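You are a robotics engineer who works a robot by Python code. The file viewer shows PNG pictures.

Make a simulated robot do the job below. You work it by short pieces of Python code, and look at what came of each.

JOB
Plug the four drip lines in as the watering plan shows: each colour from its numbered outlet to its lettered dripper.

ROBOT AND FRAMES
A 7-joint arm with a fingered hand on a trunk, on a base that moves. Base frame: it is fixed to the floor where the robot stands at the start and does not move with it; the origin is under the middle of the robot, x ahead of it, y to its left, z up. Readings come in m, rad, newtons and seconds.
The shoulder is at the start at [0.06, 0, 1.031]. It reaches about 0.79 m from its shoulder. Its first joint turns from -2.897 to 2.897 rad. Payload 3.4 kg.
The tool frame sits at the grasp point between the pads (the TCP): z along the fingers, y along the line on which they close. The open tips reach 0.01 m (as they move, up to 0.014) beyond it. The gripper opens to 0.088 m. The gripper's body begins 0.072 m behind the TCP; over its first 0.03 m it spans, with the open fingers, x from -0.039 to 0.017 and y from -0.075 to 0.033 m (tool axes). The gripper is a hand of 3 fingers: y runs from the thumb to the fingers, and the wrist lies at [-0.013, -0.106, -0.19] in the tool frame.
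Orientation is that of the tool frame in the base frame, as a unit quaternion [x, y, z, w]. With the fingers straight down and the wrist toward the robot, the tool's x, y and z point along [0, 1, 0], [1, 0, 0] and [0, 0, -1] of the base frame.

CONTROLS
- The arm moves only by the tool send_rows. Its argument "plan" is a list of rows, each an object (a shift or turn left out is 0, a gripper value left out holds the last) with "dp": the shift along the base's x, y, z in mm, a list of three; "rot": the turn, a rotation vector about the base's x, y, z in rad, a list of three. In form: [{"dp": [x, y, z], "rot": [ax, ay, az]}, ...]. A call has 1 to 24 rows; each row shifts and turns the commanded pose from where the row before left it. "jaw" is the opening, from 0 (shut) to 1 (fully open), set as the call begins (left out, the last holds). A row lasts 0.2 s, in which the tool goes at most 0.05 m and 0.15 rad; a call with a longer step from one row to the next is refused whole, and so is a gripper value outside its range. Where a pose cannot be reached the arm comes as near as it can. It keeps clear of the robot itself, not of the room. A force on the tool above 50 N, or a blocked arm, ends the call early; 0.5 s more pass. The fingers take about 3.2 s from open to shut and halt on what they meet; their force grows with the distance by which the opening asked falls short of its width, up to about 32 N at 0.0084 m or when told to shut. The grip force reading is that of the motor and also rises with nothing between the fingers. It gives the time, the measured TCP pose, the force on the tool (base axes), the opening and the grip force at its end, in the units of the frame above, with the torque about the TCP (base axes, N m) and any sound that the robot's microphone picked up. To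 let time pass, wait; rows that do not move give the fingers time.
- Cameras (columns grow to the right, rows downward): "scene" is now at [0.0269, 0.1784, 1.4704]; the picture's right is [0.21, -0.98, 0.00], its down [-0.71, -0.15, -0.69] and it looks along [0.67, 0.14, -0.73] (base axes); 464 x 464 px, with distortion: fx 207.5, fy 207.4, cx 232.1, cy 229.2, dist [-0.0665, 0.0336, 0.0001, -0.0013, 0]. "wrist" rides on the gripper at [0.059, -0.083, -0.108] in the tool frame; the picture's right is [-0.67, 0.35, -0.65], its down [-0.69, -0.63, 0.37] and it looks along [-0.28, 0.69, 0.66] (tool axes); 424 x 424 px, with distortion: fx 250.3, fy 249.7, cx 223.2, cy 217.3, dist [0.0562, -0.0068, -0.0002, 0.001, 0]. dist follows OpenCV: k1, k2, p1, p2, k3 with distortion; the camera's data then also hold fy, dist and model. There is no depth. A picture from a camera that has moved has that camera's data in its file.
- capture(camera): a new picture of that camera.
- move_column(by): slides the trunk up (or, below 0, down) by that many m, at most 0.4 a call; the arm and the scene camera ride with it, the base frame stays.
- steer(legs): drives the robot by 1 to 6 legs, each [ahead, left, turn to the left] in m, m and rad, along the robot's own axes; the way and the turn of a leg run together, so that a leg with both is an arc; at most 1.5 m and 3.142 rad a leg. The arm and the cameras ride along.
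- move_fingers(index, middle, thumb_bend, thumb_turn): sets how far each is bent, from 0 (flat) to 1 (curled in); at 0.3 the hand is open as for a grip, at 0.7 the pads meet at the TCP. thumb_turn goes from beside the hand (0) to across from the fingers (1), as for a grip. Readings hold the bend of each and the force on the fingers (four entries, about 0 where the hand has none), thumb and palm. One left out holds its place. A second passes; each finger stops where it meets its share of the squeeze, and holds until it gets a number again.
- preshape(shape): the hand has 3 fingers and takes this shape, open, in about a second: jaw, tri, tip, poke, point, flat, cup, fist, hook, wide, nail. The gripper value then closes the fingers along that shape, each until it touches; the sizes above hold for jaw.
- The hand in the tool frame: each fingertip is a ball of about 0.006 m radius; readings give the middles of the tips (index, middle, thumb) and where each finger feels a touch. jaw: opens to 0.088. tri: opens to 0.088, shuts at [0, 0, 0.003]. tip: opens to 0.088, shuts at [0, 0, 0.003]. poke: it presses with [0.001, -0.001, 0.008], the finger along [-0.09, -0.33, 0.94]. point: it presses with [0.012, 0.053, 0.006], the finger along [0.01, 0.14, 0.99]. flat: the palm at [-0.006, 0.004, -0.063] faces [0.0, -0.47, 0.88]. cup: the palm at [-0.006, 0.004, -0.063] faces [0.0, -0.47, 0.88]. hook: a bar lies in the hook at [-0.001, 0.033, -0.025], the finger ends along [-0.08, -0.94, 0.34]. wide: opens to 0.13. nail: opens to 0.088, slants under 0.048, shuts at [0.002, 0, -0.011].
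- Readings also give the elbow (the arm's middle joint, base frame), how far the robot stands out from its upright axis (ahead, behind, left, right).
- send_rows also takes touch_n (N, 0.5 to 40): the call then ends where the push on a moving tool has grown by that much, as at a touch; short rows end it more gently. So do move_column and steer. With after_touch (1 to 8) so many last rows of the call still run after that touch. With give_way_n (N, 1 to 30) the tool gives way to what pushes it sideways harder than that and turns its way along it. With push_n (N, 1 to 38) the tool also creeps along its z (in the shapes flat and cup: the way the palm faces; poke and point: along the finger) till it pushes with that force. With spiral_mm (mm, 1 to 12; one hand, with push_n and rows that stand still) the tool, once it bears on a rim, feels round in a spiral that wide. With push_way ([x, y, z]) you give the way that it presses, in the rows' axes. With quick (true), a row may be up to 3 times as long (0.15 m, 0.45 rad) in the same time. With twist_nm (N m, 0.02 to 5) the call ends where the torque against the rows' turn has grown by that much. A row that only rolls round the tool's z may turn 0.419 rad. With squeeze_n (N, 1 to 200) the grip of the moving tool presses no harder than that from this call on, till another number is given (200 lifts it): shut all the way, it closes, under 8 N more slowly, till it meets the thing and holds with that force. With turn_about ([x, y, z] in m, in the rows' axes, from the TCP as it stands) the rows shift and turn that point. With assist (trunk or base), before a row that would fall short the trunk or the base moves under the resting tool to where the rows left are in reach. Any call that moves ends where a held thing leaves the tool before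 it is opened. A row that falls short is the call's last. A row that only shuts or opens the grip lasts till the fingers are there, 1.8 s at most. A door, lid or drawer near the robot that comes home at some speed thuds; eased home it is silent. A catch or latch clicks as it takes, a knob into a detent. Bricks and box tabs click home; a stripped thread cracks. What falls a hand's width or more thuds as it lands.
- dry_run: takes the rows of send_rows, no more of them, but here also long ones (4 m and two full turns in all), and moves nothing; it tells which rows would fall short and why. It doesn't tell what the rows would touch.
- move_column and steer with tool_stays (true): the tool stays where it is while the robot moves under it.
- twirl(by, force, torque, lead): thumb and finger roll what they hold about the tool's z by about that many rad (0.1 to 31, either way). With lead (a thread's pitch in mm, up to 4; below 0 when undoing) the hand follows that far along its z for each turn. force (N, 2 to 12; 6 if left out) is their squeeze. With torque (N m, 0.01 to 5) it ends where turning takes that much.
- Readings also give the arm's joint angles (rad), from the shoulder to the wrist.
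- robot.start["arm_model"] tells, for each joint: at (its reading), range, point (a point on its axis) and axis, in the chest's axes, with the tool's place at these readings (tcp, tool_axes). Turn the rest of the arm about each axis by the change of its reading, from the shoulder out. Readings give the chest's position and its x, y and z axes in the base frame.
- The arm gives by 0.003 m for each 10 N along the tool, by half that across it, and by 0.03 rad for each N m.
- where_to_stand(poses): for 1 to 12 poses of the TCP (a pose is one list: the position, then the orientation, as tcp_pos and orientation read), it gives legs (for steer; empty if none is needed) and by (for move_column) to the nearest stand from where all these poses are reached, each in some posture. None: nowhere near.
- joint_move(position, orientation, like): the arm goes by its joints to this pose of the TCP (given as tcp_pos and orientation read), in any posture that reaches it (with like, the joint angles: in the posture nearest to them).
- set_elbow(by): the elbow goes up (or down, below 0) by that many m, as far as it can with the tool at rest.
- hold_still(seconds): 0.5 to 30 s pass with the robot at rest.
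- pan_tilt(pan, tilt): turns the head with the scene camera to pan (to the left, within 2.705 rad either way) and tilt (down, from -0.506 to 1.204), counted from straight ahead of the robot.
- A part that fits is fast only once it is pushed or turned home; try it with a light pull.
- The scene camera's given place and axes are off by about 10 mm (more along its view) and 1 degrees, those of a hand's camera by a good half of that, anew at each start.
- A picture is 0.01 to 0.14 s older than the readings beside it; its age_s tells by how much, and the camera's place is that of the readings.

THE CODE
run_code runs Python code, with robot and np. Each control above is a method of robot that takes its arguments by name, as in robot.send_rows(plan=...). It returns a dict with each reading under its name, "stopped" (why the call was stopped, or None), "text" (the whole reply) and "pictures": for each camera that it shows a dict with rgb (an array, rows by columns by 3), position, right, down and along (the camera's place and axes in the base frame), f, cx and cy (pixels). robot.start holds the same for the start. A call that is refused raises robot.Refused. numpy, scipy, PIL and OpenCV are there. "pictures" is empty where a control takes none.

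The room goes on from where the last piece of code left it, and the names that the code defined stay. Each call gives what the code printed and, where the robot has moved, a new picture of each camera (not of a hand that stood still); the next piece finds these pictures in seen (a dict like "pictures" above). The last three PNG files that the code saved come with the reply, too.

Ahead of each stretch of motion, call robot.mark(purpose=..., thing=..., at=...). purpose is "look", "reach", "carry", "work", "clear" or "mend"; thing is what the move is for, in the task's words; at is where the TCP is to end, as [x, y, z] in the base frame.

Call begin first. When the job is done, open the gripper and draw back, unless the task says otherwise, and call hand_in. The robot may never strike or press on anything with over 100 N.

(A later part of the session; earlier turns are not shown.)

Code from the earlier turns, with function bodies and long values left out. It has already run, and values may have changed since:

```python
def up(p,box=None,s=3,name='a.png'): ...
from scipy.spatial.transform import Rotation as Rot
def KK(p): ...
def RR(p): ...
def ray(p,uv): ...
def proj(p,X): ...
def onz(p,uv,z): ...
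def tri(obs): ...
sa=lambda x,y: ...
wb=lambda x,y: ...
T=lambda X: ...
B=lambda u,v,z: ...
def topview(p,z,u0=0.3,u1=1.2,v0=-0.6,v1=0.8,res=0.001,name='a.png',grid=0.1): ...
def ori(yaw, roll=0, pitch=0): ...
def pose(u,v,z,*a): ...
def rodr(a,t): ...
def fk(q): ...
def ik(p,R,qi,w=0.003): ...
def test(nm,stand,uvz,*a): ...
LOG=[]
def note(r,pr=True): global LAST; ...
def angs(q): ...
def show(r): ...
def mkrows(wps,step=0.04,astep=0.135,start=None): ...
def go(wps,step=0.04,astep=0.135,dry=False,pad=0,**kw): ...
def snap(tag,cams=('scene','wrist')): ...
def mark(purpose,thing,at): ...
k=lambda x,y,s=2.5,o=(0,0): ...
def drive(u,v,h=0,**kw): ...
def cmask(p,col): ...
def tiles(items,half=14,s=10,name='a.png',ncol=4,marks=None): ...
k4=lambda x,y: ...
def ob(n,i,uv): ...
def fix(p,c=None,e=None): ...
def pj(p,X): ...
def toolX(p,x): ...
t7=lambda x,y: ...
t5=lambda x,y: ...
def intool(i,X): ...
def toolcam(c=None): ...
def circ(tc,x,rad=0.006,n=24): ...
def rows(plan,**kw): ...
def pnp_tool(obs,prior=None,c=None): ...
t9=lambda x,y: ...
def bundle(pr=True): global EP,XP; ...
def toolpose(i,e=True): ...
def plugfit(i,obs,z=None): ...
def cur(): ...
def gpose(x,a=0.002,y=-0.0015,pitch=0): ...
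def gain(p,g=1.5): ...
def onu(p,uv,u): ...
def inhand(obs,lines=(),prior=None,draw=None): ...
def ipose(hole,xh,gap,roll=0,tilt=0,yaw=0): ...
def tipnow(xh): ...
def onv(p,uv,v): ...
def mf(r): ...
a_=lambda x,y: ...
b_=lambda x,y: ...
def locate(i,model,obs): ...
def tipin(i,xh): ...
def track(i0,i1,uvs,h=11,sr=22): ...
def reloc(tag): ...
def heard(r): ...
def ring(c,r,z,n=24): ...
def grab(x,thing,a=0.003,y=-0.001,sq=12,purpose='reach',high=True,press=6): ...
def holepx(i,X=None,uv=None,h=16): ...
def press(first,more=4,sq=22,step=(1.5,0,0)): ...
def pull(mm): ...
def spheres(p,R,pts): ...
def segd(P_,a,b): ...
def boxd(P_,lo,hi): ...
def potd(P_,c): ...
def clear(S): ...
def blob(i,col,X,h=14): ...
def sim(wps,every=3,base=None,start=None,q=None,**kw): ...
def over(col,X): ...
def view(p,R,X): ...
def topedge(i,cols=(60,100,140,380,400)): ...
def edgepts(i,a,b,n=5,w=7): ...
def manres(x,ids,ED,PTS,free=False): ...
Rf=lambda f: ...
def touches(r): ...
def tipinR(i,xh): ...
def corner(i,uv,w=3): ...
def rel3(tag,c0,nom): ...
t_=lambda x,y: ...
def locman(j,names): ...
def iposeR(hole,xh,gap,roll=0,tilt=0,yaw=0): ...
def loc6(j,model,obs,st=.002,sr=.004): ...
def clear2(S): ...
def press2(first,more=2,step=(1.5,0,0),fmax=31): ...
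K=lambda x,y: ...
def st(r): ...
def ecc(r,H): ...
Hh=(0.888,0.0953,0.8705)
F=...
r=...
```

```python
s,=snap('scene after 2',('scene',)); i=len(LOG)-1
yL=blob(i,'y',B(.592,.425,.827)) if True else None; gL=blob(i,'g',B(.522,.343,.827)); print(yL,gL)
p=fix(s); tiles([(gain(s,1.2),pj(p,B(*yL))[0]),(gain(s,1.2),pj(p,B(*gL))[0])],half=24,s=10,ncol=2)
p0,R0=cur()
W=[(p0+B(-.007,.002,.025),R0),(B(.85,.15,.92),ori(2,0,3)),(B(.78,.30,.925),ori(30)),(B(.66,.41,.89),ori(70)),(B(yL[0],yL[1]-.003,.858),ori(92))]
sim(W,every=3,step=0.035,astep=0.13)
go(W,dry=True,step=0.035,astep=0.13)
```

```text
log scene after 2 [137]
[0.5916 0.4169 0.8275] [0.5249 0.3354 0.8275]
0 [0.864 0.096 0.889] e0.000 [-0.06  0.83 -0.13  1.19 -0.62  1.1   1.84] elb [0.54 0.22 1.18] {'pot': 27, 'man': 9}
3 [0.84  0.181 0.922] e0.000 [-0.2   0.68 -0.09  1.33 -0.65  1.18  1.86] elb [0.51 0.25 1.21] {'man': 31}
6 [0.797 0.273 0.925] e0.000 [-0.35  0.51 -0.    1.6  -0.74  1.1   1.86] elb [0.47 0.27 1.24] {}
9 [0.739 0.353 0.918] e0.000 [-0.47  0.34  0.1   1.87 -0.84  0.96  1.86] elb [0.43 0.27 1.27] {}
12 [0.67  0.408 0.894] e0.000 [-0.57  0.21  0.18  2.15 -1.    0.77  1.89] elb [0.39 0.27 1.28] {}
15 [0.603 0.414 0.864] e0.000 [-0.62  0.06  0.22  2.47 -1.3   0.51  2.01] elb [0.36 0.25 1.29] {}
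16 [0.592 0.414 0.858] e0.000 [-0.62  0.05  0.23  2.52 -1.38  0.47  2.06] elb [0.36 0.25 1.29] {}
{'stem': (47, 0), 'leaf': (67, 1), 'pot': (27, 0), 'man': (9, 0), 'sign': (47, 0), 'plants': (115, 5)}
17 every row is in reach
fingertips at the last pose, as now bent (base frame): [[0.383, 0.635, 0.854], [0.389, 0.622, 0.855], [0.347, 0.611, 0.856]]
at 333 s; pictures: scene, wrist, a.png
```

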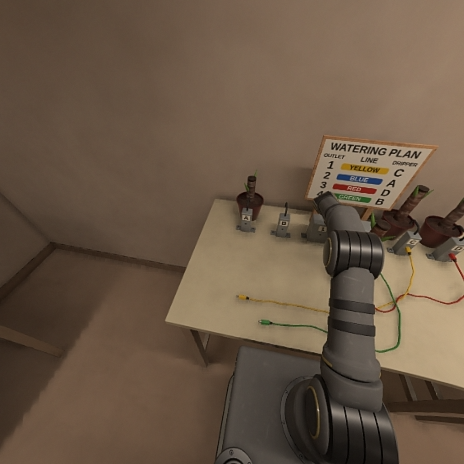

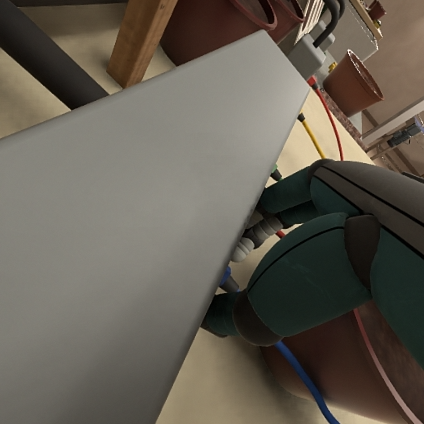

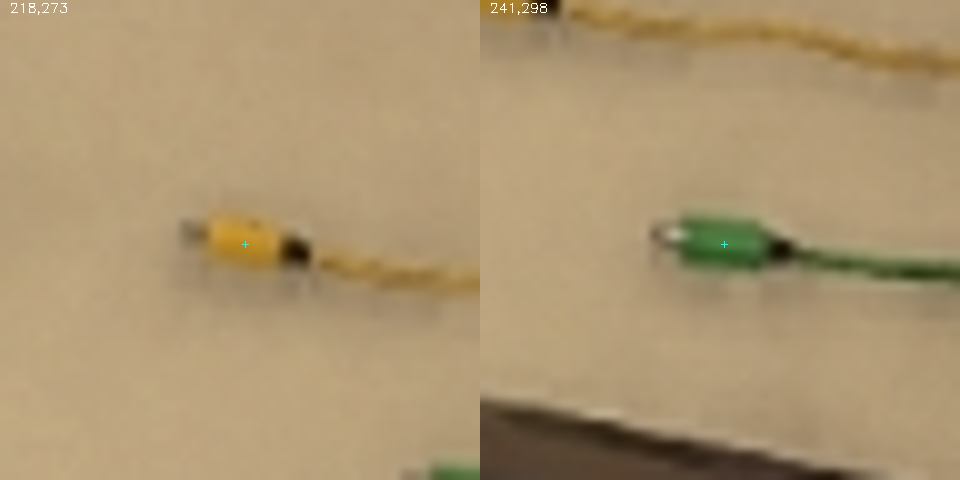

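```python
mark('reach','yellow line, left plug',B(yL[0],yL[1],.83))
r=go(W,step=0.035,astep=0.13,jaw=0.34)
i=over('yellow',B(*yL))
```

```text
>> joints allow a turn about the tool's z of: [3.316, -0.175]
t 337.3 stop None | tcp uvz [0.5907 0.4127 0.8576] yaw,roll,pitch [91.6 -0.2  0.3] F [ 0.5  1.  -0.5] w 0.0292 g 0.0 ff [0.0, 0.1, 0.0, 0.0, 0.0, 0.0]
   q [-0.682, 0.04, 0.155, 2.531, -1.403, 0.461, 2.077] elb [0.353 0.25  1.29 ] base [0.2649 0.2154] 0.0 chest z 1.0311
log over yellow [138, 139]
[0.5897 0.4104 0.8566]
at 337 s; pictures: scene, wrist, a.png
```

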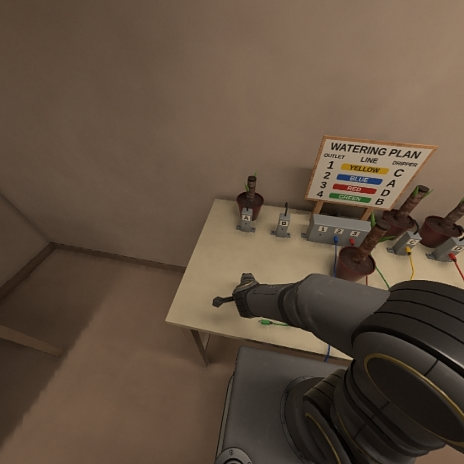

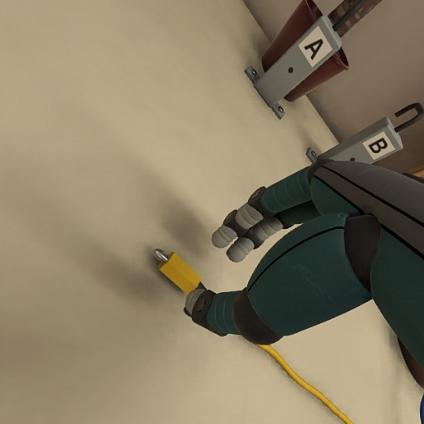

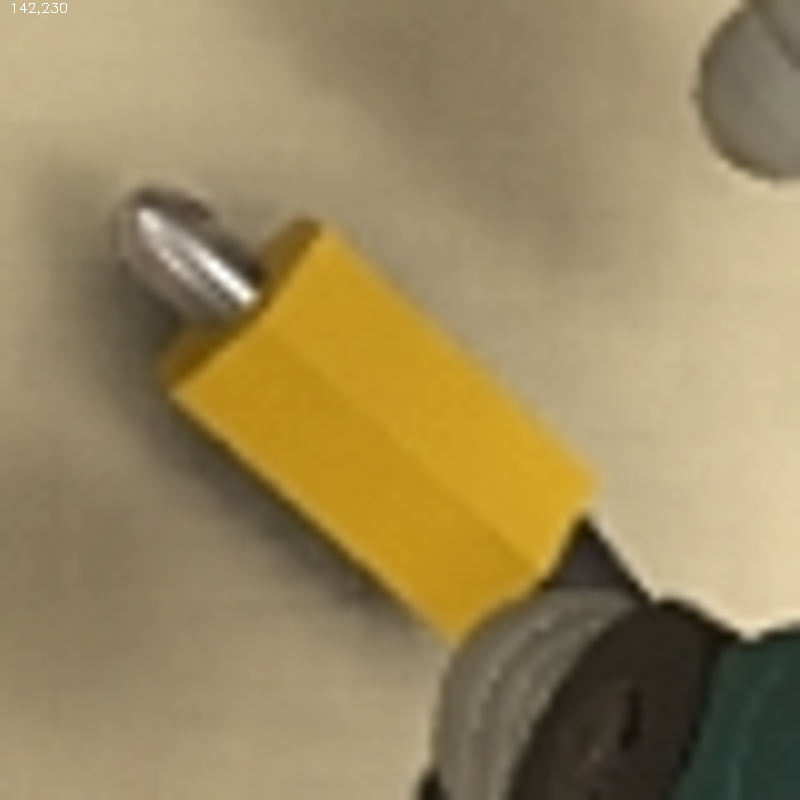

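```python
o=(142,230); K=lambda x,y:k(x,y,10,o)
x=plugfit(139,{1:K(324,226),2:K(258,320),3:K(170,393),4:K(602,488),5:K(542,578),'t':K(135,208)})
g,Rg=gpose(x,0.0035,-0.001,0); go([(g,Rg)],dry=True)
r=grab(x,'yellow line, left plug',a=0.0035,y=-0.001,sq=12)
```

```text
plug u,v,yaw [ 0.5898  0.4176 89.5625] rms 0.34
1 every row is in reach
fingertips at the last pose, as now bent (base frame): [[0.383, 0.638, 0.827], [0.389, 0.625, 0.828], [0.347, 0.616, 0.829]]
t 339.0 stop None | tcp uvz [0.5922 0.4167 0.8305] yaw,roll,pitch [90.   0.2 -0.1] F [-0.7  0.1 -0.3] w 0.0292 g 0.1 ff [0.0, 0.1, 0.0, 0.0, 0.0, 0.0]
   q [-0.698, 0.166, 0.155, 2.505, -1.555, 0.49, 2.279] elb [0.381 0.268 1.28 ] base [0.2649 0.2154] 0.0 chest z 1.0311
  >> touch: [[0.0076, 0.0217, 0.0105], -, -]
t 339.6 stop None | tcp uvz [0.5913 0.4166 0.83  ] yaw,roll,pitch [90.   0.2  0. ] F [ 0.5 -0.2  1.5] w 0.0292 g 0.2 ff [1.8, 0.0, 0.1, 0.1, 0.0, 0.0]
   q [-0.7, 0.171, 0.155, 2.503, -1.562, 0.492, 2.288] elb [0.38  0.267 1.281] base [0.2649 0.2154] 0.0 chest z 1.0312
  >> mean force: [0.98, 0.3, 4.04]
  >> touch: [[0.0052, 0.0041, 0.0017], [-0.01, 0.0049, 0.0025], [0.0009, -0.0104, 0.0054]]
t 341.1 stop None | tcp uvz [0.5916 0.4169 0.8297] yaw,roll,pitch [90.   0.3 -0. ] F [-1.3  0.7  3.8] w 0.0088 g 11.5 ff [6.9, 3.1, 0.0, 0.1, 13.3, 0.0]
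   q [-0.698, 0.173, 0.155, 2.501, -1.564, 0.489, 2.288] elb [0.38  0.267 1.281] base [0.2649 0.2154] 0.0 chest z 1.0311
log closed yellow line, left plug [140]
[0.5914 0.4147 0.8301] [0.5908 0.4141 0.83  ] [[0.0053, 0.0074, 0.0034], [-0.0099, 0.0091, 0.0034], [0.0001, -0.014, 0.0026]]
at 341 s; pictures: scene, wrist, a.png
```

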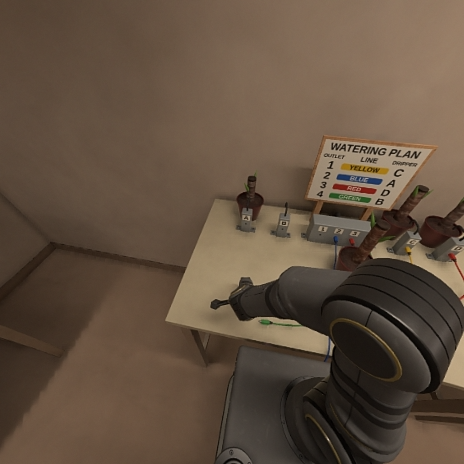

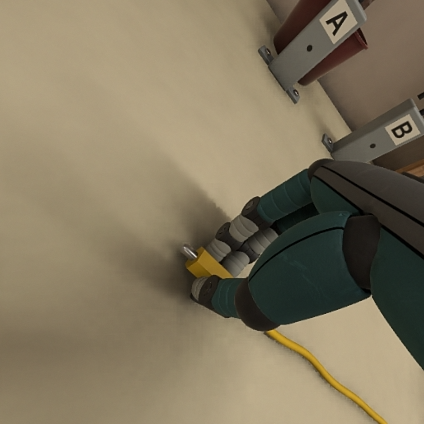

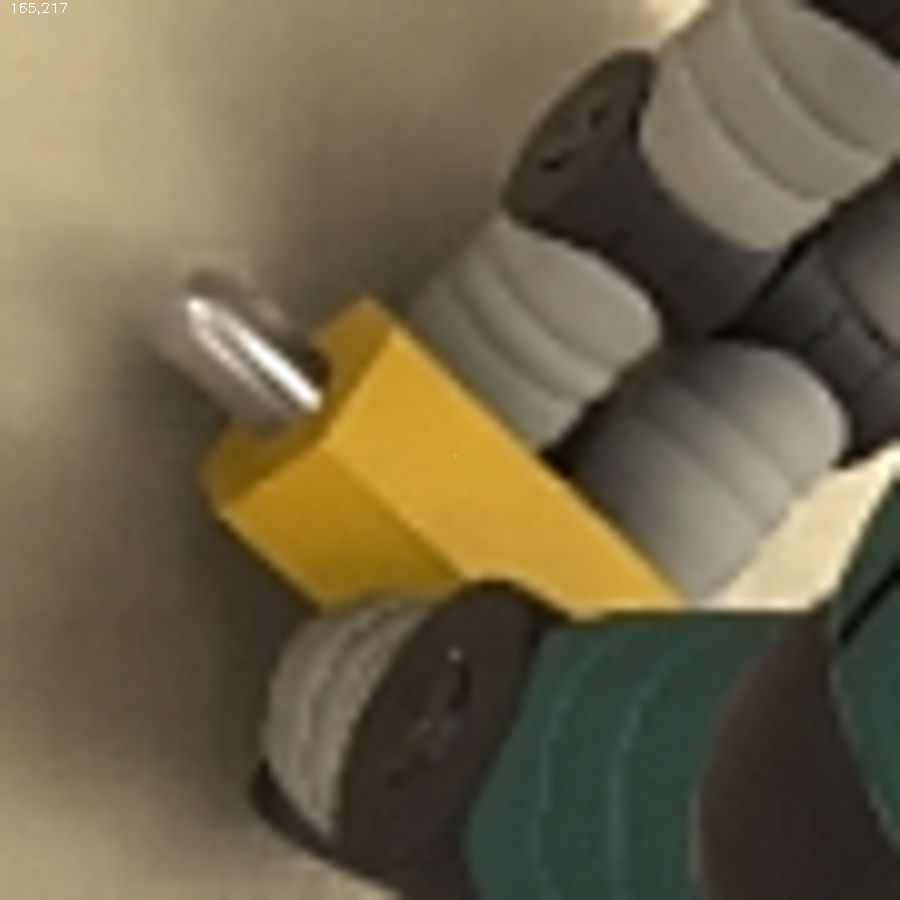

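```python
o=(165,217); K=lambda x,y:k(x,y,10,o)
xh=inhand({0:K(366,295),1:K(394,328),2:K(325,443),3:K(222,513),7:K(200,476),'t':K(175,292)},[((1,4),K(690,603)),((2,5),K(462,580)),((3,6),K(322,607))],{2:(0.0032,0.0005)})
clear0=clear
def clear(S):
    d=clear0(S); P_=S[:,:3]
    for n,v in (('B',.304),('A',.453)): d[n]=(np.minimum(boxd(P_,(.887,v-.019,.8),(.925,v+.019,.923)),segd(P_,(.905,v,.92),(.905,v,.965))-.005)-S[:,3]).min()
    return d
H1=(0.886,0.1555,0.870)
p0,R0=cur(); a,Ra=ipose(H1,xh,0.018,roll=0,tilt=2,yaw=0); print(T(a),angs(Ra.as_quat()))
W=[(p0+B(.004,-.002,.025),R0),(B(.68,.37,.89),ori(62)),(B(.775,.265,.895),ori(25)),(B(.825,.18,.882),ori(3)),(a+[0,0,.0015],Ra)]
sim(W,every=4,step=0.028,astep=0.11)
mark('carry','yellow line plug to outlet 1',a)
r=go(W,step=0.028,astep=0.11)
s,w=snap('before 1'); i=len(LOG)-1; tiles([(gain(w,1.6),(210,262))],half=45,s=10,ncol=1,marks=[[]]); print(r['fingertips'],T(cur()[0]),T(a))
```

```text
centre [ 2.8 -2.8  2.9] rpy [-10.2   0.   -0.2] sd [0.3 0.4 0.5] [1.2 1.2 1. ] tip [22.6 -2.9  2.9] res [-0.1 -0.3 -0.2  0.1 -1.5 -0.1 -1.3  0.3 -0.6 -1.3  2.4  2.6 -0.6  1.7 -0.2 -0.5]
[0.8453 0.1527 0.8721] [-0.2  0.   2. ]
0 [0.593 0.414 0.843] e0.000 [-0.68  0.12  0.17  2.5  -1.47  0.49  2.18] elb [0.37 0.26 1.29] {}
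4 [0.658 0.384 0.887] e0.000 [-0.59  0.14  0.11  2.27 -1.05  0.67  1.89] elb [0.38 0.26 1.28] {}
8 [0.725 0.328 0.893] e0.000 [-0.49  0.32  0.03  2.   -0.89  0.85  1.91] elb [0.42 0.27 1.27] {}
12 [0.784 0.252 0.894] e0.000 [-0.35  0.53 -0.05  1.67 -0.74  1.03  1.93] elb [0.47 0.27 1.24] {}
16 [0.837 0.163 0.877] e0.000 [-0.18  0.81 -0.12  1.27 -0.61  1.18  1.93] elb [0.53 0.25 1.19] {'pot': 31, 'man': 33, 'B': 32}
17 [0.845 0.153 0.874] e0.000 [-0.16  0.84 -0.12  1.23 -0.61  1.18  1.93] elb [0.54 0.25 1.18] {'pot': 29, 'man': 26}
{'stem': (66, 17), 'leaf': (104, 17), 'pot': (29, 17), 'man': (26, 17), 'sign': (59, 17), 'plants': (131, 13), 'B': (23, 15), 'A': (115, 12)}
  >> touch: [[0.0049, 0.0048, 0.0027], [-0.0089, 0.0035, 0.0024], [0.0013, -0.0101, 0.0038]]
  >> joints allow a turn about the tool's z of: [0.524, -3.316]
t 346.1 stop None | tcp uvz [0.8454 0.1539 0.8734] yaw,roll,pitch [-0.1 -0.1  1.9] F [-0.2  0.8 -0.8] w 0.0072 g 12.1 ff [7.1, 3.3, 0.1, 0.0, 10.3, 0.0]
   q [-0.162, 0.843, -0.117, 1.225, -0.611, 1.182, 1.934] elb [0.536 0.245 1.183] base [0.2649 0.2154] 0.0 chest z 1.0312
log before 1 [141, 142]
[[0.0053, 0.0074, 0.0034], [-0.0086, 0.0078, 0.0029], [0.0014, -0.0141, 0.0029]] [0.8442 0.1535 0.8729] [0.8453 0.1527 0.8721]
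at 346 s; pictures: scene, wrist, a.png
```

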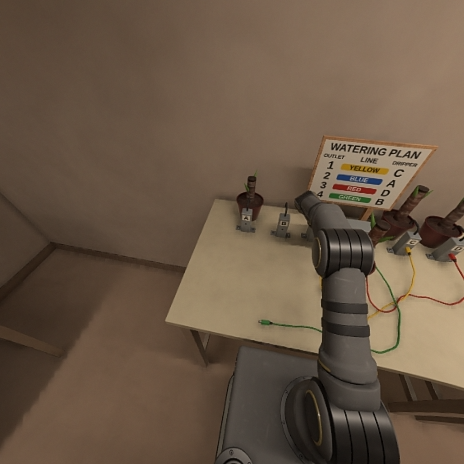

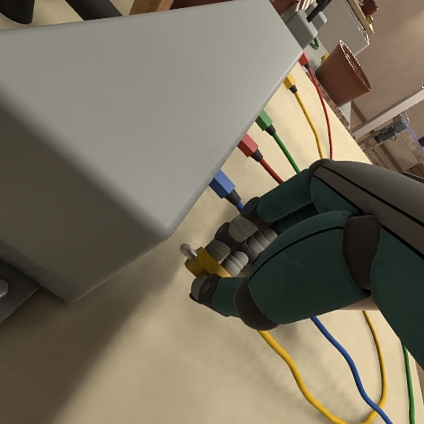

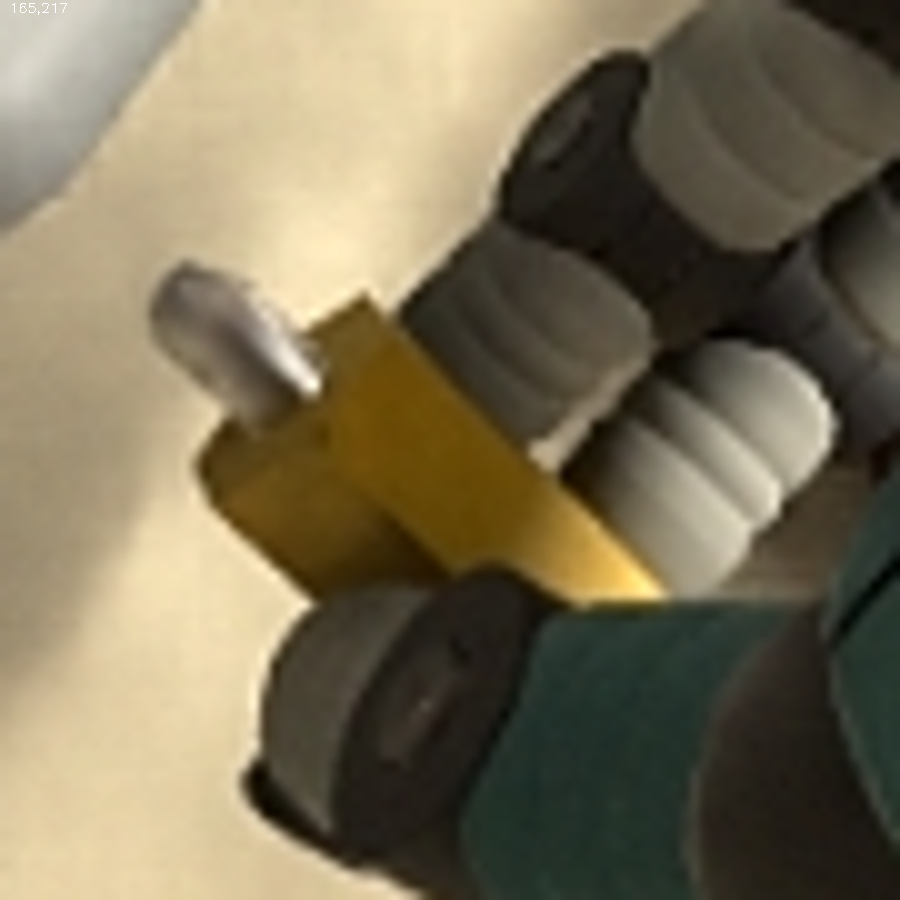

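```python
xh=inhand({0:K(364,292),1:K(394,332),2:K(328,440),3:K(218,508),7:K(195,462),'t':K(168,282)},[((1,4),K(665,598)),((2,5),K(450,575)),((3,6),K(315,597))],{2:(0.003,0.0005),1:(-0.0032,0.0007)})
p0,R0=toolpose(142,False); print(T(tipin(142,xh)),T((R0*Rot.from_euler('xyz',xh[3:])).apply([1,0,0])))
p=fix(LOG[142]); tiles([(gain(p,1.5),(228,190)),(gain(p,1.5),(252,150))],half=24,s=10,ncol=2,marks=[pj(p,np.array([B(u,v,.8705) for u in (.852,.862) for v in (.0953,.0348)]))]*2)
```

```text
centre [ 3.3 -3.   3. ] rpy [-10.7   2.9  -0.1] sd [0.2 0.3 0.4] [1.2 1.2 1. ] tip [23.1 -3.1  2. ] res [ 0.1 -0.8  0.3 -1.1 -2.   0.  -1.4 -0.1 -1.1 -0.7  4.1  2.7  0.3  1.7 -1.9 -0.   0.2]
[0.8674 0.1564 0.8716] [ 0.9966 -0.004   0.0826]
at 346 s; pictures: a.png
```

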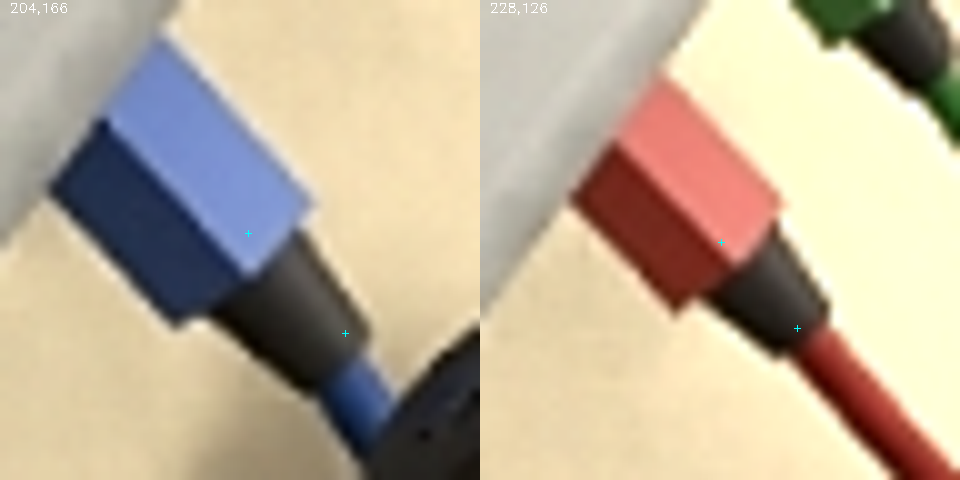

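```python
mark('work','yellow line plug into outlet 1',B(.872,.154,.872))
r=rows([(3,.2,-.5),(5,.3,-.7),(4,0,-.4)])
print(T(cur()[0]),tipnow(xh))
r=rows([(1.5,0,0)]*10,touch_n=4); st(r); print(tipnow(xh))
w,=snap('touch 1',('wrist',))
```

```text
>> touch: [[0.0052, 0.0049, 0.0031], [-0.0091, 0.0056, 0.0021], [0.0006, -0.0101, 0.0046]]
t 347.2 stop None | tcp uvz [0.8571 0.1557 0.8706] yaw,roll,pitch [-0.1 -0.1  1.9] F [ 0.4 -0.2 -0.4] w 0.0072 g 12.0 ff [7.1, 3.4, 0.0, 0.1, 10.4, 0.1]
   q [-0.155, 0.897, -0.113, 1.136, -0.602, 1.21, 1.913] elb [0.544 0.246 1.164] base [0.2649 0.2154] 0.0 chest z 1.0312
[0.8577 0.1538 0.8716] (array([0.8809, 0.1568, 0.8704]), array([ 0.9966, -0.0017,  0.082 ]))
  >> touch: [[0.0048, 0.0049, 0.0022], [-0.0095, 0.0048, 0.0016], [0.0002, -0.0107, 0.0038]]
  >> stopped in row 8: the force on the tool changed by as much as was asked; the commanded pose now lies on the row's line, as far along as the tool got
t 349.2 stop stopped in row 8: the force on the tool changed by as much as was asked; the commanded pose now lies on the row's line, as far along as the tool got | tcp uvz [0.8635 0.1559 0.8703] yaw,roll,pitch [-0.1 -0.1  1.9] F [-1.4 -0.7 -0.2] w 0.0071 g 11.4 ff [7.4, 3.3, 0.0, 0.0, 10.2, 0.0]
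   q [-0.15, 0.93, -0.113, 1.082, -0.597, 1.225, 1.901] elb [0.55  0.245 1.161] base [0.2649 0.2154] 0.0 chest z 1.0312
   F [-1.4 -0.7 -0.2] M [-0.03  0.01  0.05] [[0.0053, 0.0074, 0.0034], [-0.0091, 0.0093, 0.0026], [-0.0002, -0.0123, 0.0026]] [0.8631 0.1543 0.8699] []
(array([0.8863, 0.1573, 0.8687]), array([ 0.9966, -0.0023,  0.0822]))
log touch 1 [143]
at 349 s; pictures: scene, wrist
```

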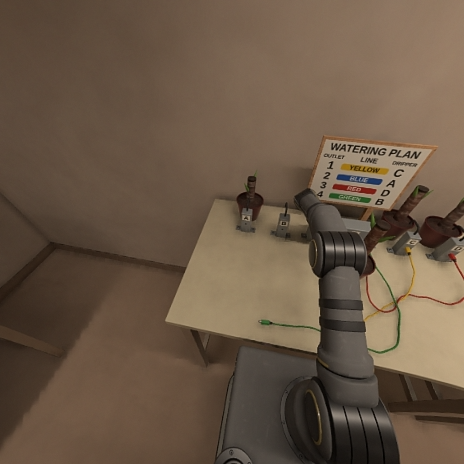

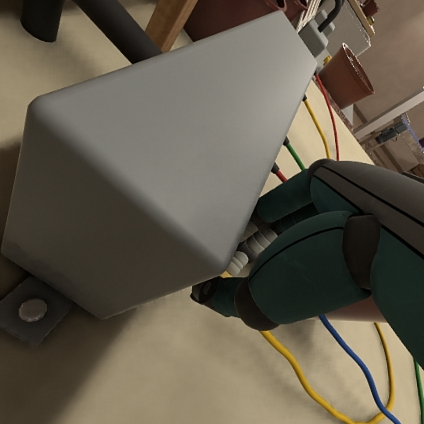

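```python
Hh=(0.887,0.156,0.8702)
r=rows([(1.2,-.3,.7,0,-.018,0),(1.2,-.3,.7,0,-.018,0),(1.2,0,.6,0,-.015,0)]+[(0,0,0)]*3); ecc(r,Hh)
r=rows([(0,0,0)]*4,jaw=0,squeeze_n=26); ecc(r,Hh); print(r['fingertips'])
```

```text
>> mean force: [-2.99, -2.95, -0.42]
  >> touch: [[0.0054, 0.0048, 0.003], [-0.0093, 0.0055, 0.0028], [0.0006, -0.0089, 0.0041]]
t 350.4 stop None | tcp uvz [0.8665 0.1528 0.8722] yaw,roll,pitch [-0.3 -0.2  4.5] F [-4.8 -1.6 -1.2] w 0.0073 g 12.0 ff [8.3, 3.3, 0.1, 0.0, 9.9, 0.0]
   q [-0.159, 0.904, -0.124, 1.129, -0.606, 1.173, 1.943] elb [0.546 0.248 1.169] base [0.2649 0.2154] 0.0 chest z 1.0312
   F [-3.9 -1.4 -0.4] M [ 0.    0.01 -0.05] P [0.8664 0.1525 0.8719] e mm -8.6 1.6 [0.0042, -0.0091, -0.0002] [0.0087, 0.0093, -0.0123] []
  >> mean force: [-3.11, -2.51, -0.8]
  >> touch: [[0.0055, 0.0051, 0.0026], [-0.0088, 0.0053, 0.0029], [-0.0001, -0.0078, 0.0028]]
t 351.3 stop None | tcp uvz [0.8668 0.1532 0.8721] yaw,roll,pitch [-0.3 -0.2  4.5] F [-4.7 -0.7 -0.9] w 0.0049 g 25.7 ff [16.6, 8.2, 0.0, 0.1, 23.7, 0.0]
   q [-0.159, 0.904, -0.124, 1.129, -0.606, 1.173, 1.943] elb [0.546 0.248 1.169] base [0.2649 0.2154] 0.0 chest z 1.0312
   F [-3.9 -1.  -0.8] M [ 0.01  0.03 -0.05] P [0.8666 0.1528 0.8718] e mm -10.9 -1.2 [0.0042, -0.009, 0.0] [0.0087, 0.0077, -0.0121] []
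[[0.0042, 0.0087, 0.0048], [-0.009, 0.0077, 0.0031], [0.0, -0.0121, 0.0012]]
at 351 s; pictures: scene, wrist
```

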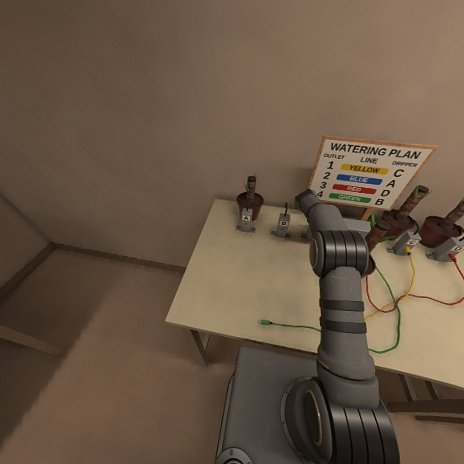

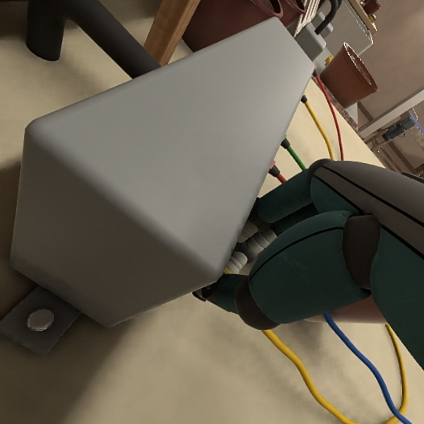

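```python
def home(Hh,first,n=3,sv=0.33,fmax=17):
    r=rows(first+[(0,0,0)]*3); F,ev,ez=ecc(r,Hh)
    for j in range(n):
        if heard(r) or r['stopped'] or F[0]<-fmax or F[0]>-3: break
        dv=float(np.clip(-ev*abs(F[0])/.021/1.6*.7,-1.2,1.2)); dz=float(np.clip(-ez*abs(F[0])/.021/1.2*.6,-1.2,1.2))
        r=rows([(1.3,1.3*sv+dv/2,dz/2)]*2+[(0,0,0)]*3); F,ev,ez=ecc(r,Hh)
    return r
r=home(Hh,[(1.8,.9,0.1),(1.8,.7,.1),(1.8,.6,.1)])
```

```text
>> mean force: [-7.45, -6.57, -0.98]
  >> touch: [[0.0043, 0.0054, 0.0033], [-0.0086, 0.0054, 0.0029], [-0.0006, -0.0079, 0.0033]]
t 352.6 stop None | tcp uvz [0.8705 0.1541 0.873 ] yaw,roll,pitch [-0.5 -0.1  4.4] F [-10.1  -3.8  -1.2] w 0.005 g 26.1 ff [18.1, 8.4, 0.0, 0.0, 22.9, 0.0]
   q [-0.157, 0.925, -0.124, 1.093, -0.602, 1.19, 1.934] elb [0.549 0.25  1.164] base [0.2649 0.2154] 0.0 chest z 1.032
   F [-9.5 -2.9 -1. ] M [ 0.04  0.06 -0.07] P [0.8695 0.1534 0.8725] e mm -4.6 -2.1 [0.0042, -0.009, -0.0001] [0.0087, 0.0077, -0.0111] []
  >> mean force: [-9.24, -10.37, -0.09]
  >> touch: [[0.0053, 0.0057, 0.0029], [-0.0087, 0.005, 0.0024], [0.0003, -0.0076, 0.0029]]
t 353.7 stop None | tcp uvz [0.8724 0.1559 0.8715] yaw,roll,pitch [-0.7 -0.1  4.3] F [-11.5  -5.7  -0.1] w 0.0049 g 25.5 ff [20.0, 8.2, 0.1, 0.0, 21.9, 0.2]
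   q [-0.157, 0.941, -0.122, 1.065, -0.599, 1.204, 1.93] elb [0.551 0.246 1.158] base [0.2649 0.2154] 0.0 chest z 1.0321
   F [-12.7  -5.6  -0.1] M [-0.01  0.06 -0.09] P [0.8721 0.1549 0.8719] e mm -1.6 -2.7 [0.0038, -0.009, -0.0001] [0.0091, 0.0077, -0.0111] []
  >> mean force: [-10.04, -11.56, -0.9]
  >> touch: [[0.0039, 0.006, 0.0036], [-0.01, 0.0047, 0.0027], [0.0001, -0.0083, 0.0032]]
  >> heard: snap
t 355.1 stop None | tcp uvz [0.8742 0.1567 0.8722] yaw,roll,pitch [-0.7 -0.1  4.3] F [-12.5  -5.3  -1.6] w 0.0048 g 25.8 ff [20.1, 7.7, 0.1, 0.0, 20.5, 0.0]
   q [-0.157, 0.949, -0.122, 1.049, -0.597, 1.213, 1.925] elb [0.554 0.248 1.157] base [0.2649 0.2154] 0.0 chest z 1.032
   F [-13.9  -6.4  -0.9] M [-0.02  0.03 -0.1 ] P [0.8735 0.1557 0.8724] e mm -1.3 0.9 [0.0038, -0.0102, -0.0001] [0.0091, 0.0084, -0.0111] ['heard: snap']
at 355 s; pictures: scene, wrist
```

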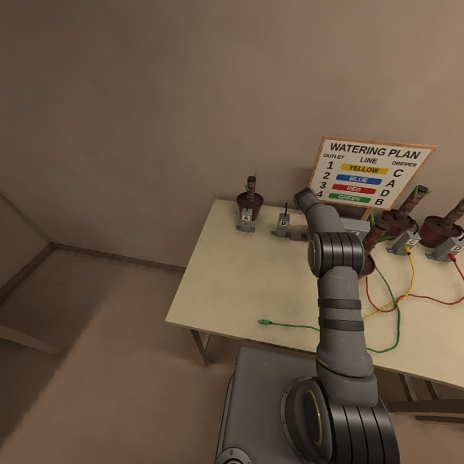

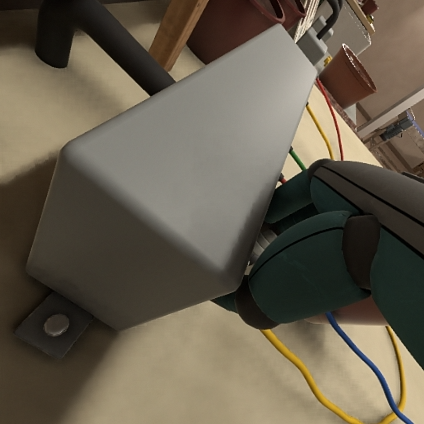

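```python
def check(thing,du,dv,H,jaw=0.34):
    r=rows([(-du*f,-dv*f,0) for f in (.22,.3,.3,.18)]+[(0,0,0)]*2); F=mf(r); st(r)
    if 0<F[0]<4:
        r=rows([(-2,0,0)]+[(0,0,0)]*2); F=mf(r); st(r)
    print('pull',F)
    if F[0]>3.5:
        mark('clear',thing,cur()[0]+B(-.007,0,.025))
        r=rows([(F[0]/1.8,0,0)]+[(0,0,0)]*2,jaw=jaw); st(r)
        w,=snap('released '+thing,('wrist',)); tiles([(gain(w,1.8),(215,268))],half=45,s=8,ncol=1,marks=[pj(fix(w),np.array([B(H[0]-.024,H[1],H[2]),B(H[0]-.034,H[1],H[2])]))])
    return F
F=check('yellow line plug in outlet 1',11.5,5,(0.886,0.156,0.870))
```

```text
>> mean force: [9.37, 2.43, -1.19]
  >> touch: [[0.005, 0.0063, 0.0032], [-0.009, 0.0036, 0.0016], [0.003, -0.0079, 0.0031]]
t 356.4 stop None | tcp uvz [0.8703 0.1561 0.8727] yaw,roll,pitch [-0.1 -0.   5. ] F [ 9.9 -1.1 -1.6] w 0.0044 g 26.1 ff [16.7, 6.4, 0.0, 0.1, 23.1, 0.0]
   q [-0.162, 0.901, -0.127, 1.131, -0.606, 1.166, 1.944] elb [0.547 0.245 1.17 ] base [0.2652 0.2155] 0.0 chest z 1.0325
   F [ 9.9 -1.1 -1.6] M [0.03 0.03 0.02] [[0.0053, 0.008, 0.004], [-0.0096, 0.0066, 0.0031], [0.0029, -0.0109, 0.0016]] [0.8689 0.154  0.8728] []
pull [ 9.534  -1.6745 -1.19  ]
  >> mean force: [0.49, -0.04, 0.03]
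t 357.6 stop None | tcp uvz [0.8725 0.1558 0.8718] yaw,roll,pitch [-0.3 -0.1  4.7] F [-0.1  0.  -0.3] w 0.0294 g 0.0 ff [0.0, 0.0, 0.0, 0.2, 0.0, 0.0]
   q [-0.159, 0.922, -0.126, 1.096, -0.6, 1.183, 1.932] elb [0.549 0.247 1.161] base [0.2649 0.2154] 0.0 chest z 1.0319
   F [-0.1  0.  -0.3] M [ 0.02 -0.03  0.04] [[0.0052, 0.021, 0.0028], [-0.0098, 0.0213, 0.0036], [0.0011, -0.0219, 0.0018]] [0.8715 0.1531 0.8736] []
log released yellow line plug in outlet 1 [144]
at 358 s; pictures: scene, wrist, a.png
```

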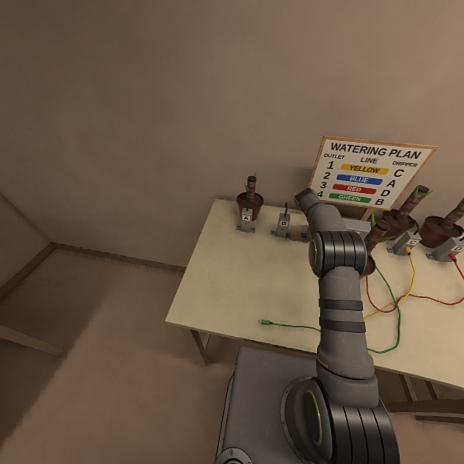

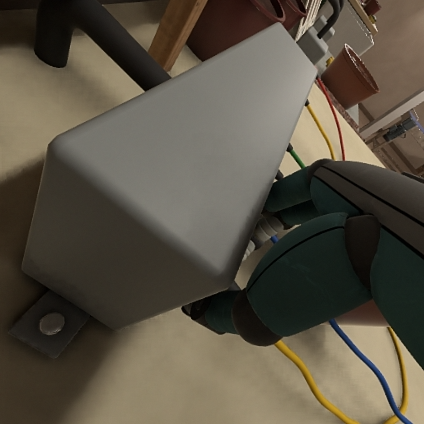

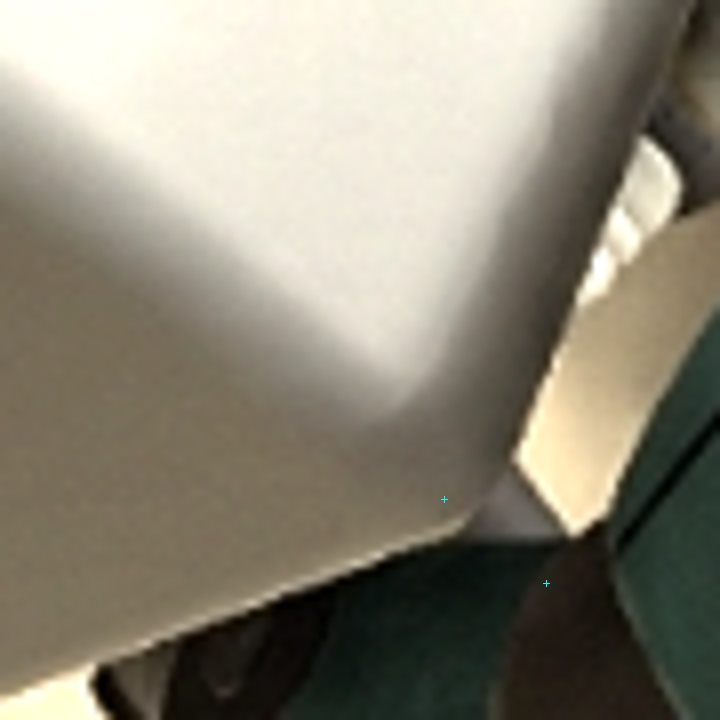

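```python
s,=snap('scene after 1',('scene',)); i=len(LOG)-1
gL=blob(i,'g',B(.525,.335,.827)); print(gL)
p=fix(s); tiles([(gain(s,1.2),pj(p,B(*gL))[0])],half=24,s=14,ncol=1)
t_=T(onz(fix(LOG[137]),k(655-480,235,10,(241,298)),.8265)); b_=T(onz(fix(LOG[137]),k(797-480,252,10,(241,298)),.8265)); print(t_,b_,np.degrees(np.arctan2(t_[1]-b_[1],t_[0]-b_[0])))
p0,R0=cur()
W=[(p0+B(-.007,.002,.025),R0),(B(.83,.19,.92),ori(12,0,3)),(B(.79,.27,.92),ori(50)),(B(.76,.35,.91),ori(100)),(B(.68,.40,.90),ori(165)),(B(.58,.38,.885),ori(230)),(B(gL[0],gL[1]-.004,.858),ori(276))]
sim(W,every=3,step=0.035,astep=0.145)
go(W,dry=True,step=0.035,astep=0.145)
```

```text
log scene after 1 [145]
[0.5251 0.3354 0.8275]
[0.5241 0.3564 0.8265] [0.5271 0.3135 0.8265] 93.96926747473631
0 [0.868 0.154 0.89 ] e0.000 [-0.16  0.87 -0.13  1.12 -0.6   1.2   1.92] elb [0.54 0.25 1.17] {'man': 5}
3 [0.818 0.21  0.92 ] e0.000 [-0.25  0.53 -0.07  1.58 -0.73  1.01  1.81] elb [0.48 0.25 1.24] {}
6 [0.794 0.26  0.92 ] e0.000 [-0.28  0.38 -0.    1.81 -0.83  0.79  1.62] elb [0.45 0.25 1.26] {}
9 [0.778 0.305 0.918] e0.000 [-0.25  0.28  0.07  1.96 -0.87  0.54  1.36] elb [0.42 0.24 1.27] {}
12 [0.765 0.342 0.911] e0.000 [-0.09  0.24  0.23  2.04 -0.73  0.3   0.88] elb [0.42 0.23 1.28] {}
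15 [0.743 0.369 0.907] e0.000 [ 0.51  0.32  0.85  2.08 -0.41  0.22  0.12] elb [0.43 0.19 1.27] {}
18 [0.712 0.391 0.904] e0.000 [ 0.85  0.58  1.26  2.09 -0.44  0.35 -0.33] elb [0.45 0.12 1.24] {}
21 [0.678 0.4   0.9  ] e0.000 [ 0.93  0.84  1.41  2.06 -0.5   0.58 -0.71] elb [0.47 0.08 1.2 ] {}
24 [0.641 0.396 0.895] e0.000 [ 0.93  1.03  1.48  2.03 -0.53  0.85 -1.05] elb [0.49 0.06 1.16] {}
27 [0.601 0.387 0.89 ] e0.000 [ 0.88  1.13  1.51  2.02 -0.55  1.11 -1.34] elb [0.5  0.05 1.14] {}
30 [0.568 0.374 0.881] e0.000 [ 0.82  1.19  1.51  2.03 -0.59  1.33 -1.6 ] elb [0.51 0.06 1.13] {}
33 [0.538 0.348 0.867] e0.000 [ 0.78  1.23  1.5   2.09 -0.67  1.51 -1.86] elb [0.52 0.07 1.12] {}
35 [0.525 0.331 0.858] e0.000 [ 0.77  1.24  1.49  2.15 -0.73  1.58 -1.99] elb [0.52 0.07 1.11] {}
{'stem': (78, 1), 'leaf': (91, 1), 'pot': (49, 0), 'man': (5, 0), 'sign': (42, 0), 'plants': (137, 3), 'B': (50, 0), 'A': (115, 13)}
22 every row is in reach
fingertips at the last pose, as now bent (base frame): [[0.325, 0.506, 0.855], [0.317, 0.519, 0.855], [0.36, 0.531, 0.856]]
at 358 s; pictures: scene, wrist, a.png
```

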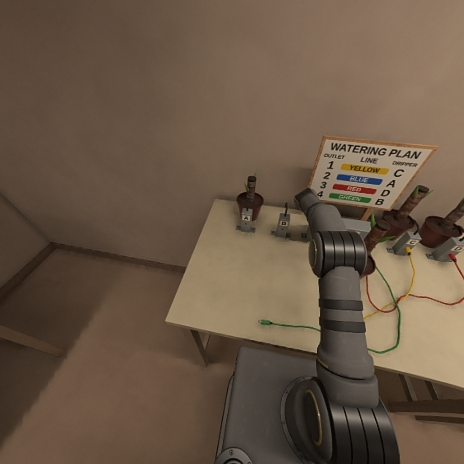

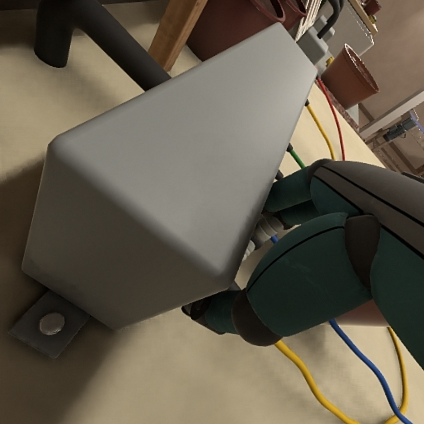

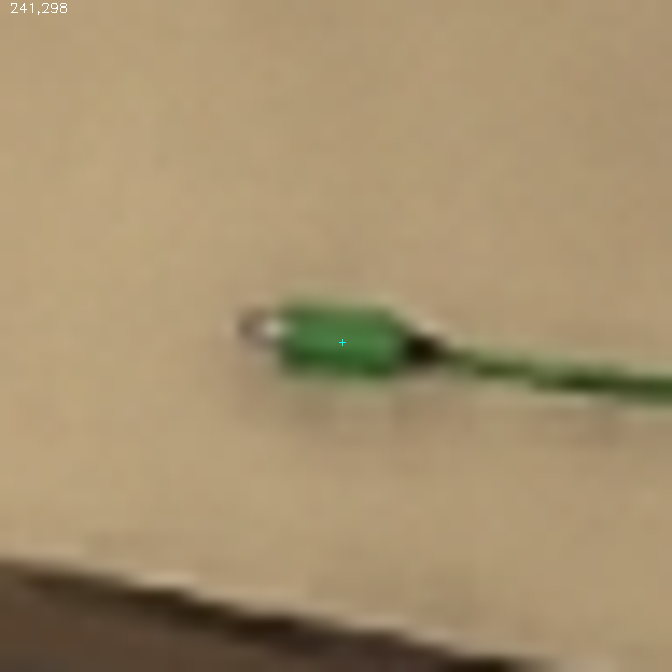

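```python
W=[(p0+B(-.007,.002,.025),R0),(B(.83,.19,.915),ori(15,0,3)),(B(.76,.28,.895),ori(55)),(B(gL[0]+.16,gL[1]-.003,.859),ori(94))]
sim(W,every=4,step=0.03,astep=0.13)
mark('reach','green line, left plug',B(gL[0],gL[1],.83))
r=go(W,step=0.03,astep=0.13,jaw=0.34)
r=drive(0.105,0.2154)
i=over('green',B(*gL)); up(gain(LOG[i-1],1.4),(130,180,450,464),3,'b.png')
```

```text
0 [0.869 0.154 0.888] e0.000 [-0.16  0.88 -0.13  1.12 -0.6   1.2   1.92] elb [0.54 0.25 1.17] {'man': 4}
4 [0.81  0.215 0.913] e0.000 [-0.26  0.49 -0.07  1.66 -0.76  0.93  1.79] elb [0.47 0.25 1.25] {}
8 [0.761 0.279 0.895] e0.000 [-0.32  0.3  -0.    2.01 -0.95  0.64  1.67] elb [0.43 0.25 1.27] {}
12 [0.707 0.321 0.871] e0.000 [-0.37  0.16 -0.    2.31 -1.31  0.29  1.69] elb [0.4  0.24 1.28] {}
14 [0.685 0.332 0.859] e0.000 [-0.36  0.14 -0.    2.4  -1.7   0.17  1.94] elb [0.39 0.24 1.29] {}
{'stem': (77, 1), 'leaf': (93, 1), 'pot': (49, 0), 'man': (4, 0), 'sign': (41, 0), 'plants': (140, 3), 'B': (49, 0), 'A': (139, 5)}
  >> joints allow a turn about the tool's z of: [3.316, 0.0]
t 361.3 stop None | tcp uvz [0.6876 0.3357 0.8587] yaw,roll,pitch [93.9  0.1 -0.1] F [-0.4 -0.  -0.7] w 0.0315 g 0.1 ff [0.0, 0.0, 0.0, 0.1, 0.1, 0.0]
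   q [-0.431, 0.154, -0.066, 2.386, -1.689, 0.168, 1.934] elb [0.39  0.248 1.284] base [0.2649 0.2155] 0.0 chest z 1.0319
t 362.7 stop None | tcp uvz [0.5273 0.3359 0.857 ] yaw,roll,pitch [93.7  0.2  0. ] F [ 0.4 -0.5  0. ] w 0.0315 g 0.1 ff [0.0, 0.1, 0.1, 0.1, 0.0, 0.0]
   q [-0.429, 0.157, -0.066, 2.384, -1.689, 0.168, 1.936] elb [0.232 0.245 1.284] base [0.1039 0.2181] -0.3 chest z 1.0322
log over green [146, 147]
[0.5267 0.3319 0.8567]
at 363 s; pictures: scene, wrist, a.png, b.png
```

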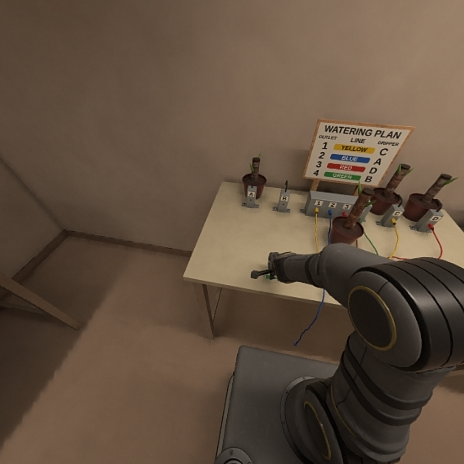

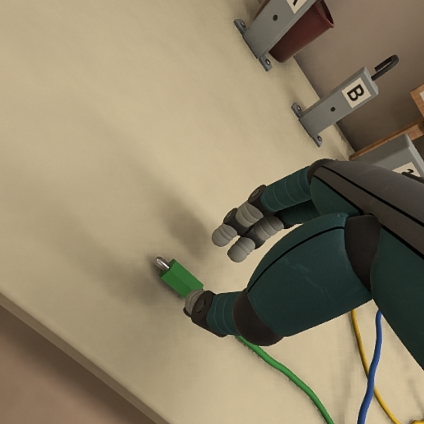

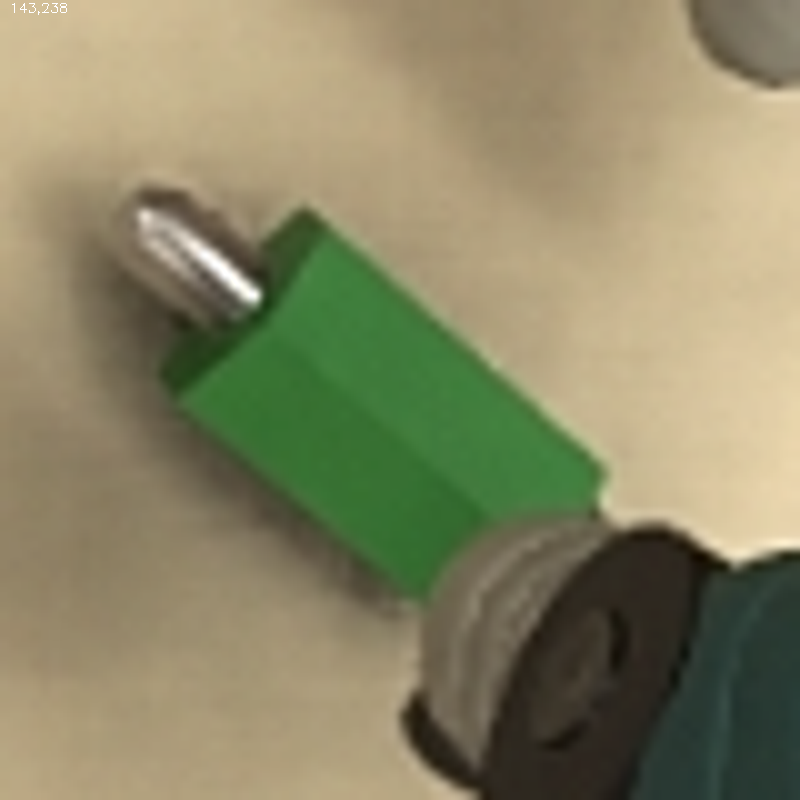

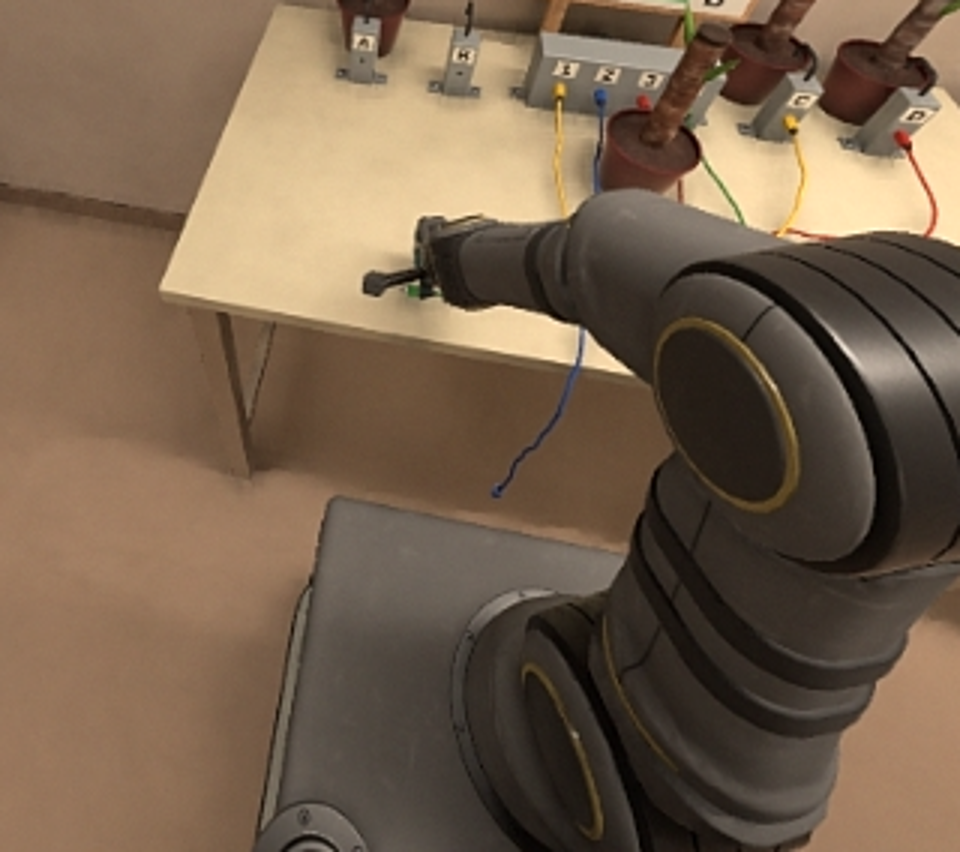

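```python
o=(143,238); K=lambda x,y:k(x,y,10,o)
x=plugfit(147,{1:K(326,226),2:K(264,324),3:K(178,402),4:K(610,472),0:K(305,203),7:K(158,376),'t':K(132,208)})
r=grab(x,'green line, left plug',a=0.0038,y=-0.001,sq=12)
```

```text
plug u,v,yaw [ 0.5237  0.3353 94.0647] rms 0.44
t 364.3 stop None | tcp uvz [0.5242 0.3357 0.8289] yaw,roll,pitch [93.7  0.2  0. ] F [ 0.1 -0.   0.3] w 0.0317 g 0.1 ff [0.5, 0.0, 0.0, 0.0, 0.1, 0.1]
   q [-0.319, 0.248, 0.047, 2.393, -2.155, 0.222, 2.398] elb [0.256 0.248 1.276] base [0.1042 0.218 ] -0.3 chest z 1.0323
  >> mean force: [0.6, 0.33, 3.44]
  >> touch: [[0.0059, 0.0043, 0.0021], [-0.0081, 0.0049, 0.0008], [0.0014, -0.0092, 0.0038]]
t 366.1 stop None | tcp uvz [0.5239 0.3355 0.8285] yaw,roll,pitch [93.9  0.1  0.1] F [0.4 0.2 2.2] w 0.0109 g 12.6 ff [6.5, 2.8, 0.0, 0.0, 12.5, 0.0]
   q [-0.314, 0.25, 0.051, 2.393, -2.164, 0.222, 2.405] elb [0.254 0.25  1.276] base [0.1041 0.2181] -0.3 chest z 1.0313
log closed green line, left plug [148]
[0.5244 0.3321 0.8284] [0.525  0.3316 0.83  ] [[0.0065, 0.0083, 0.0038], [-0.0092, 0.009, 0.0033], [0.001, -0.0125, 0.0023]]
at 366 s; pictures: scene, wrist, a.png
```

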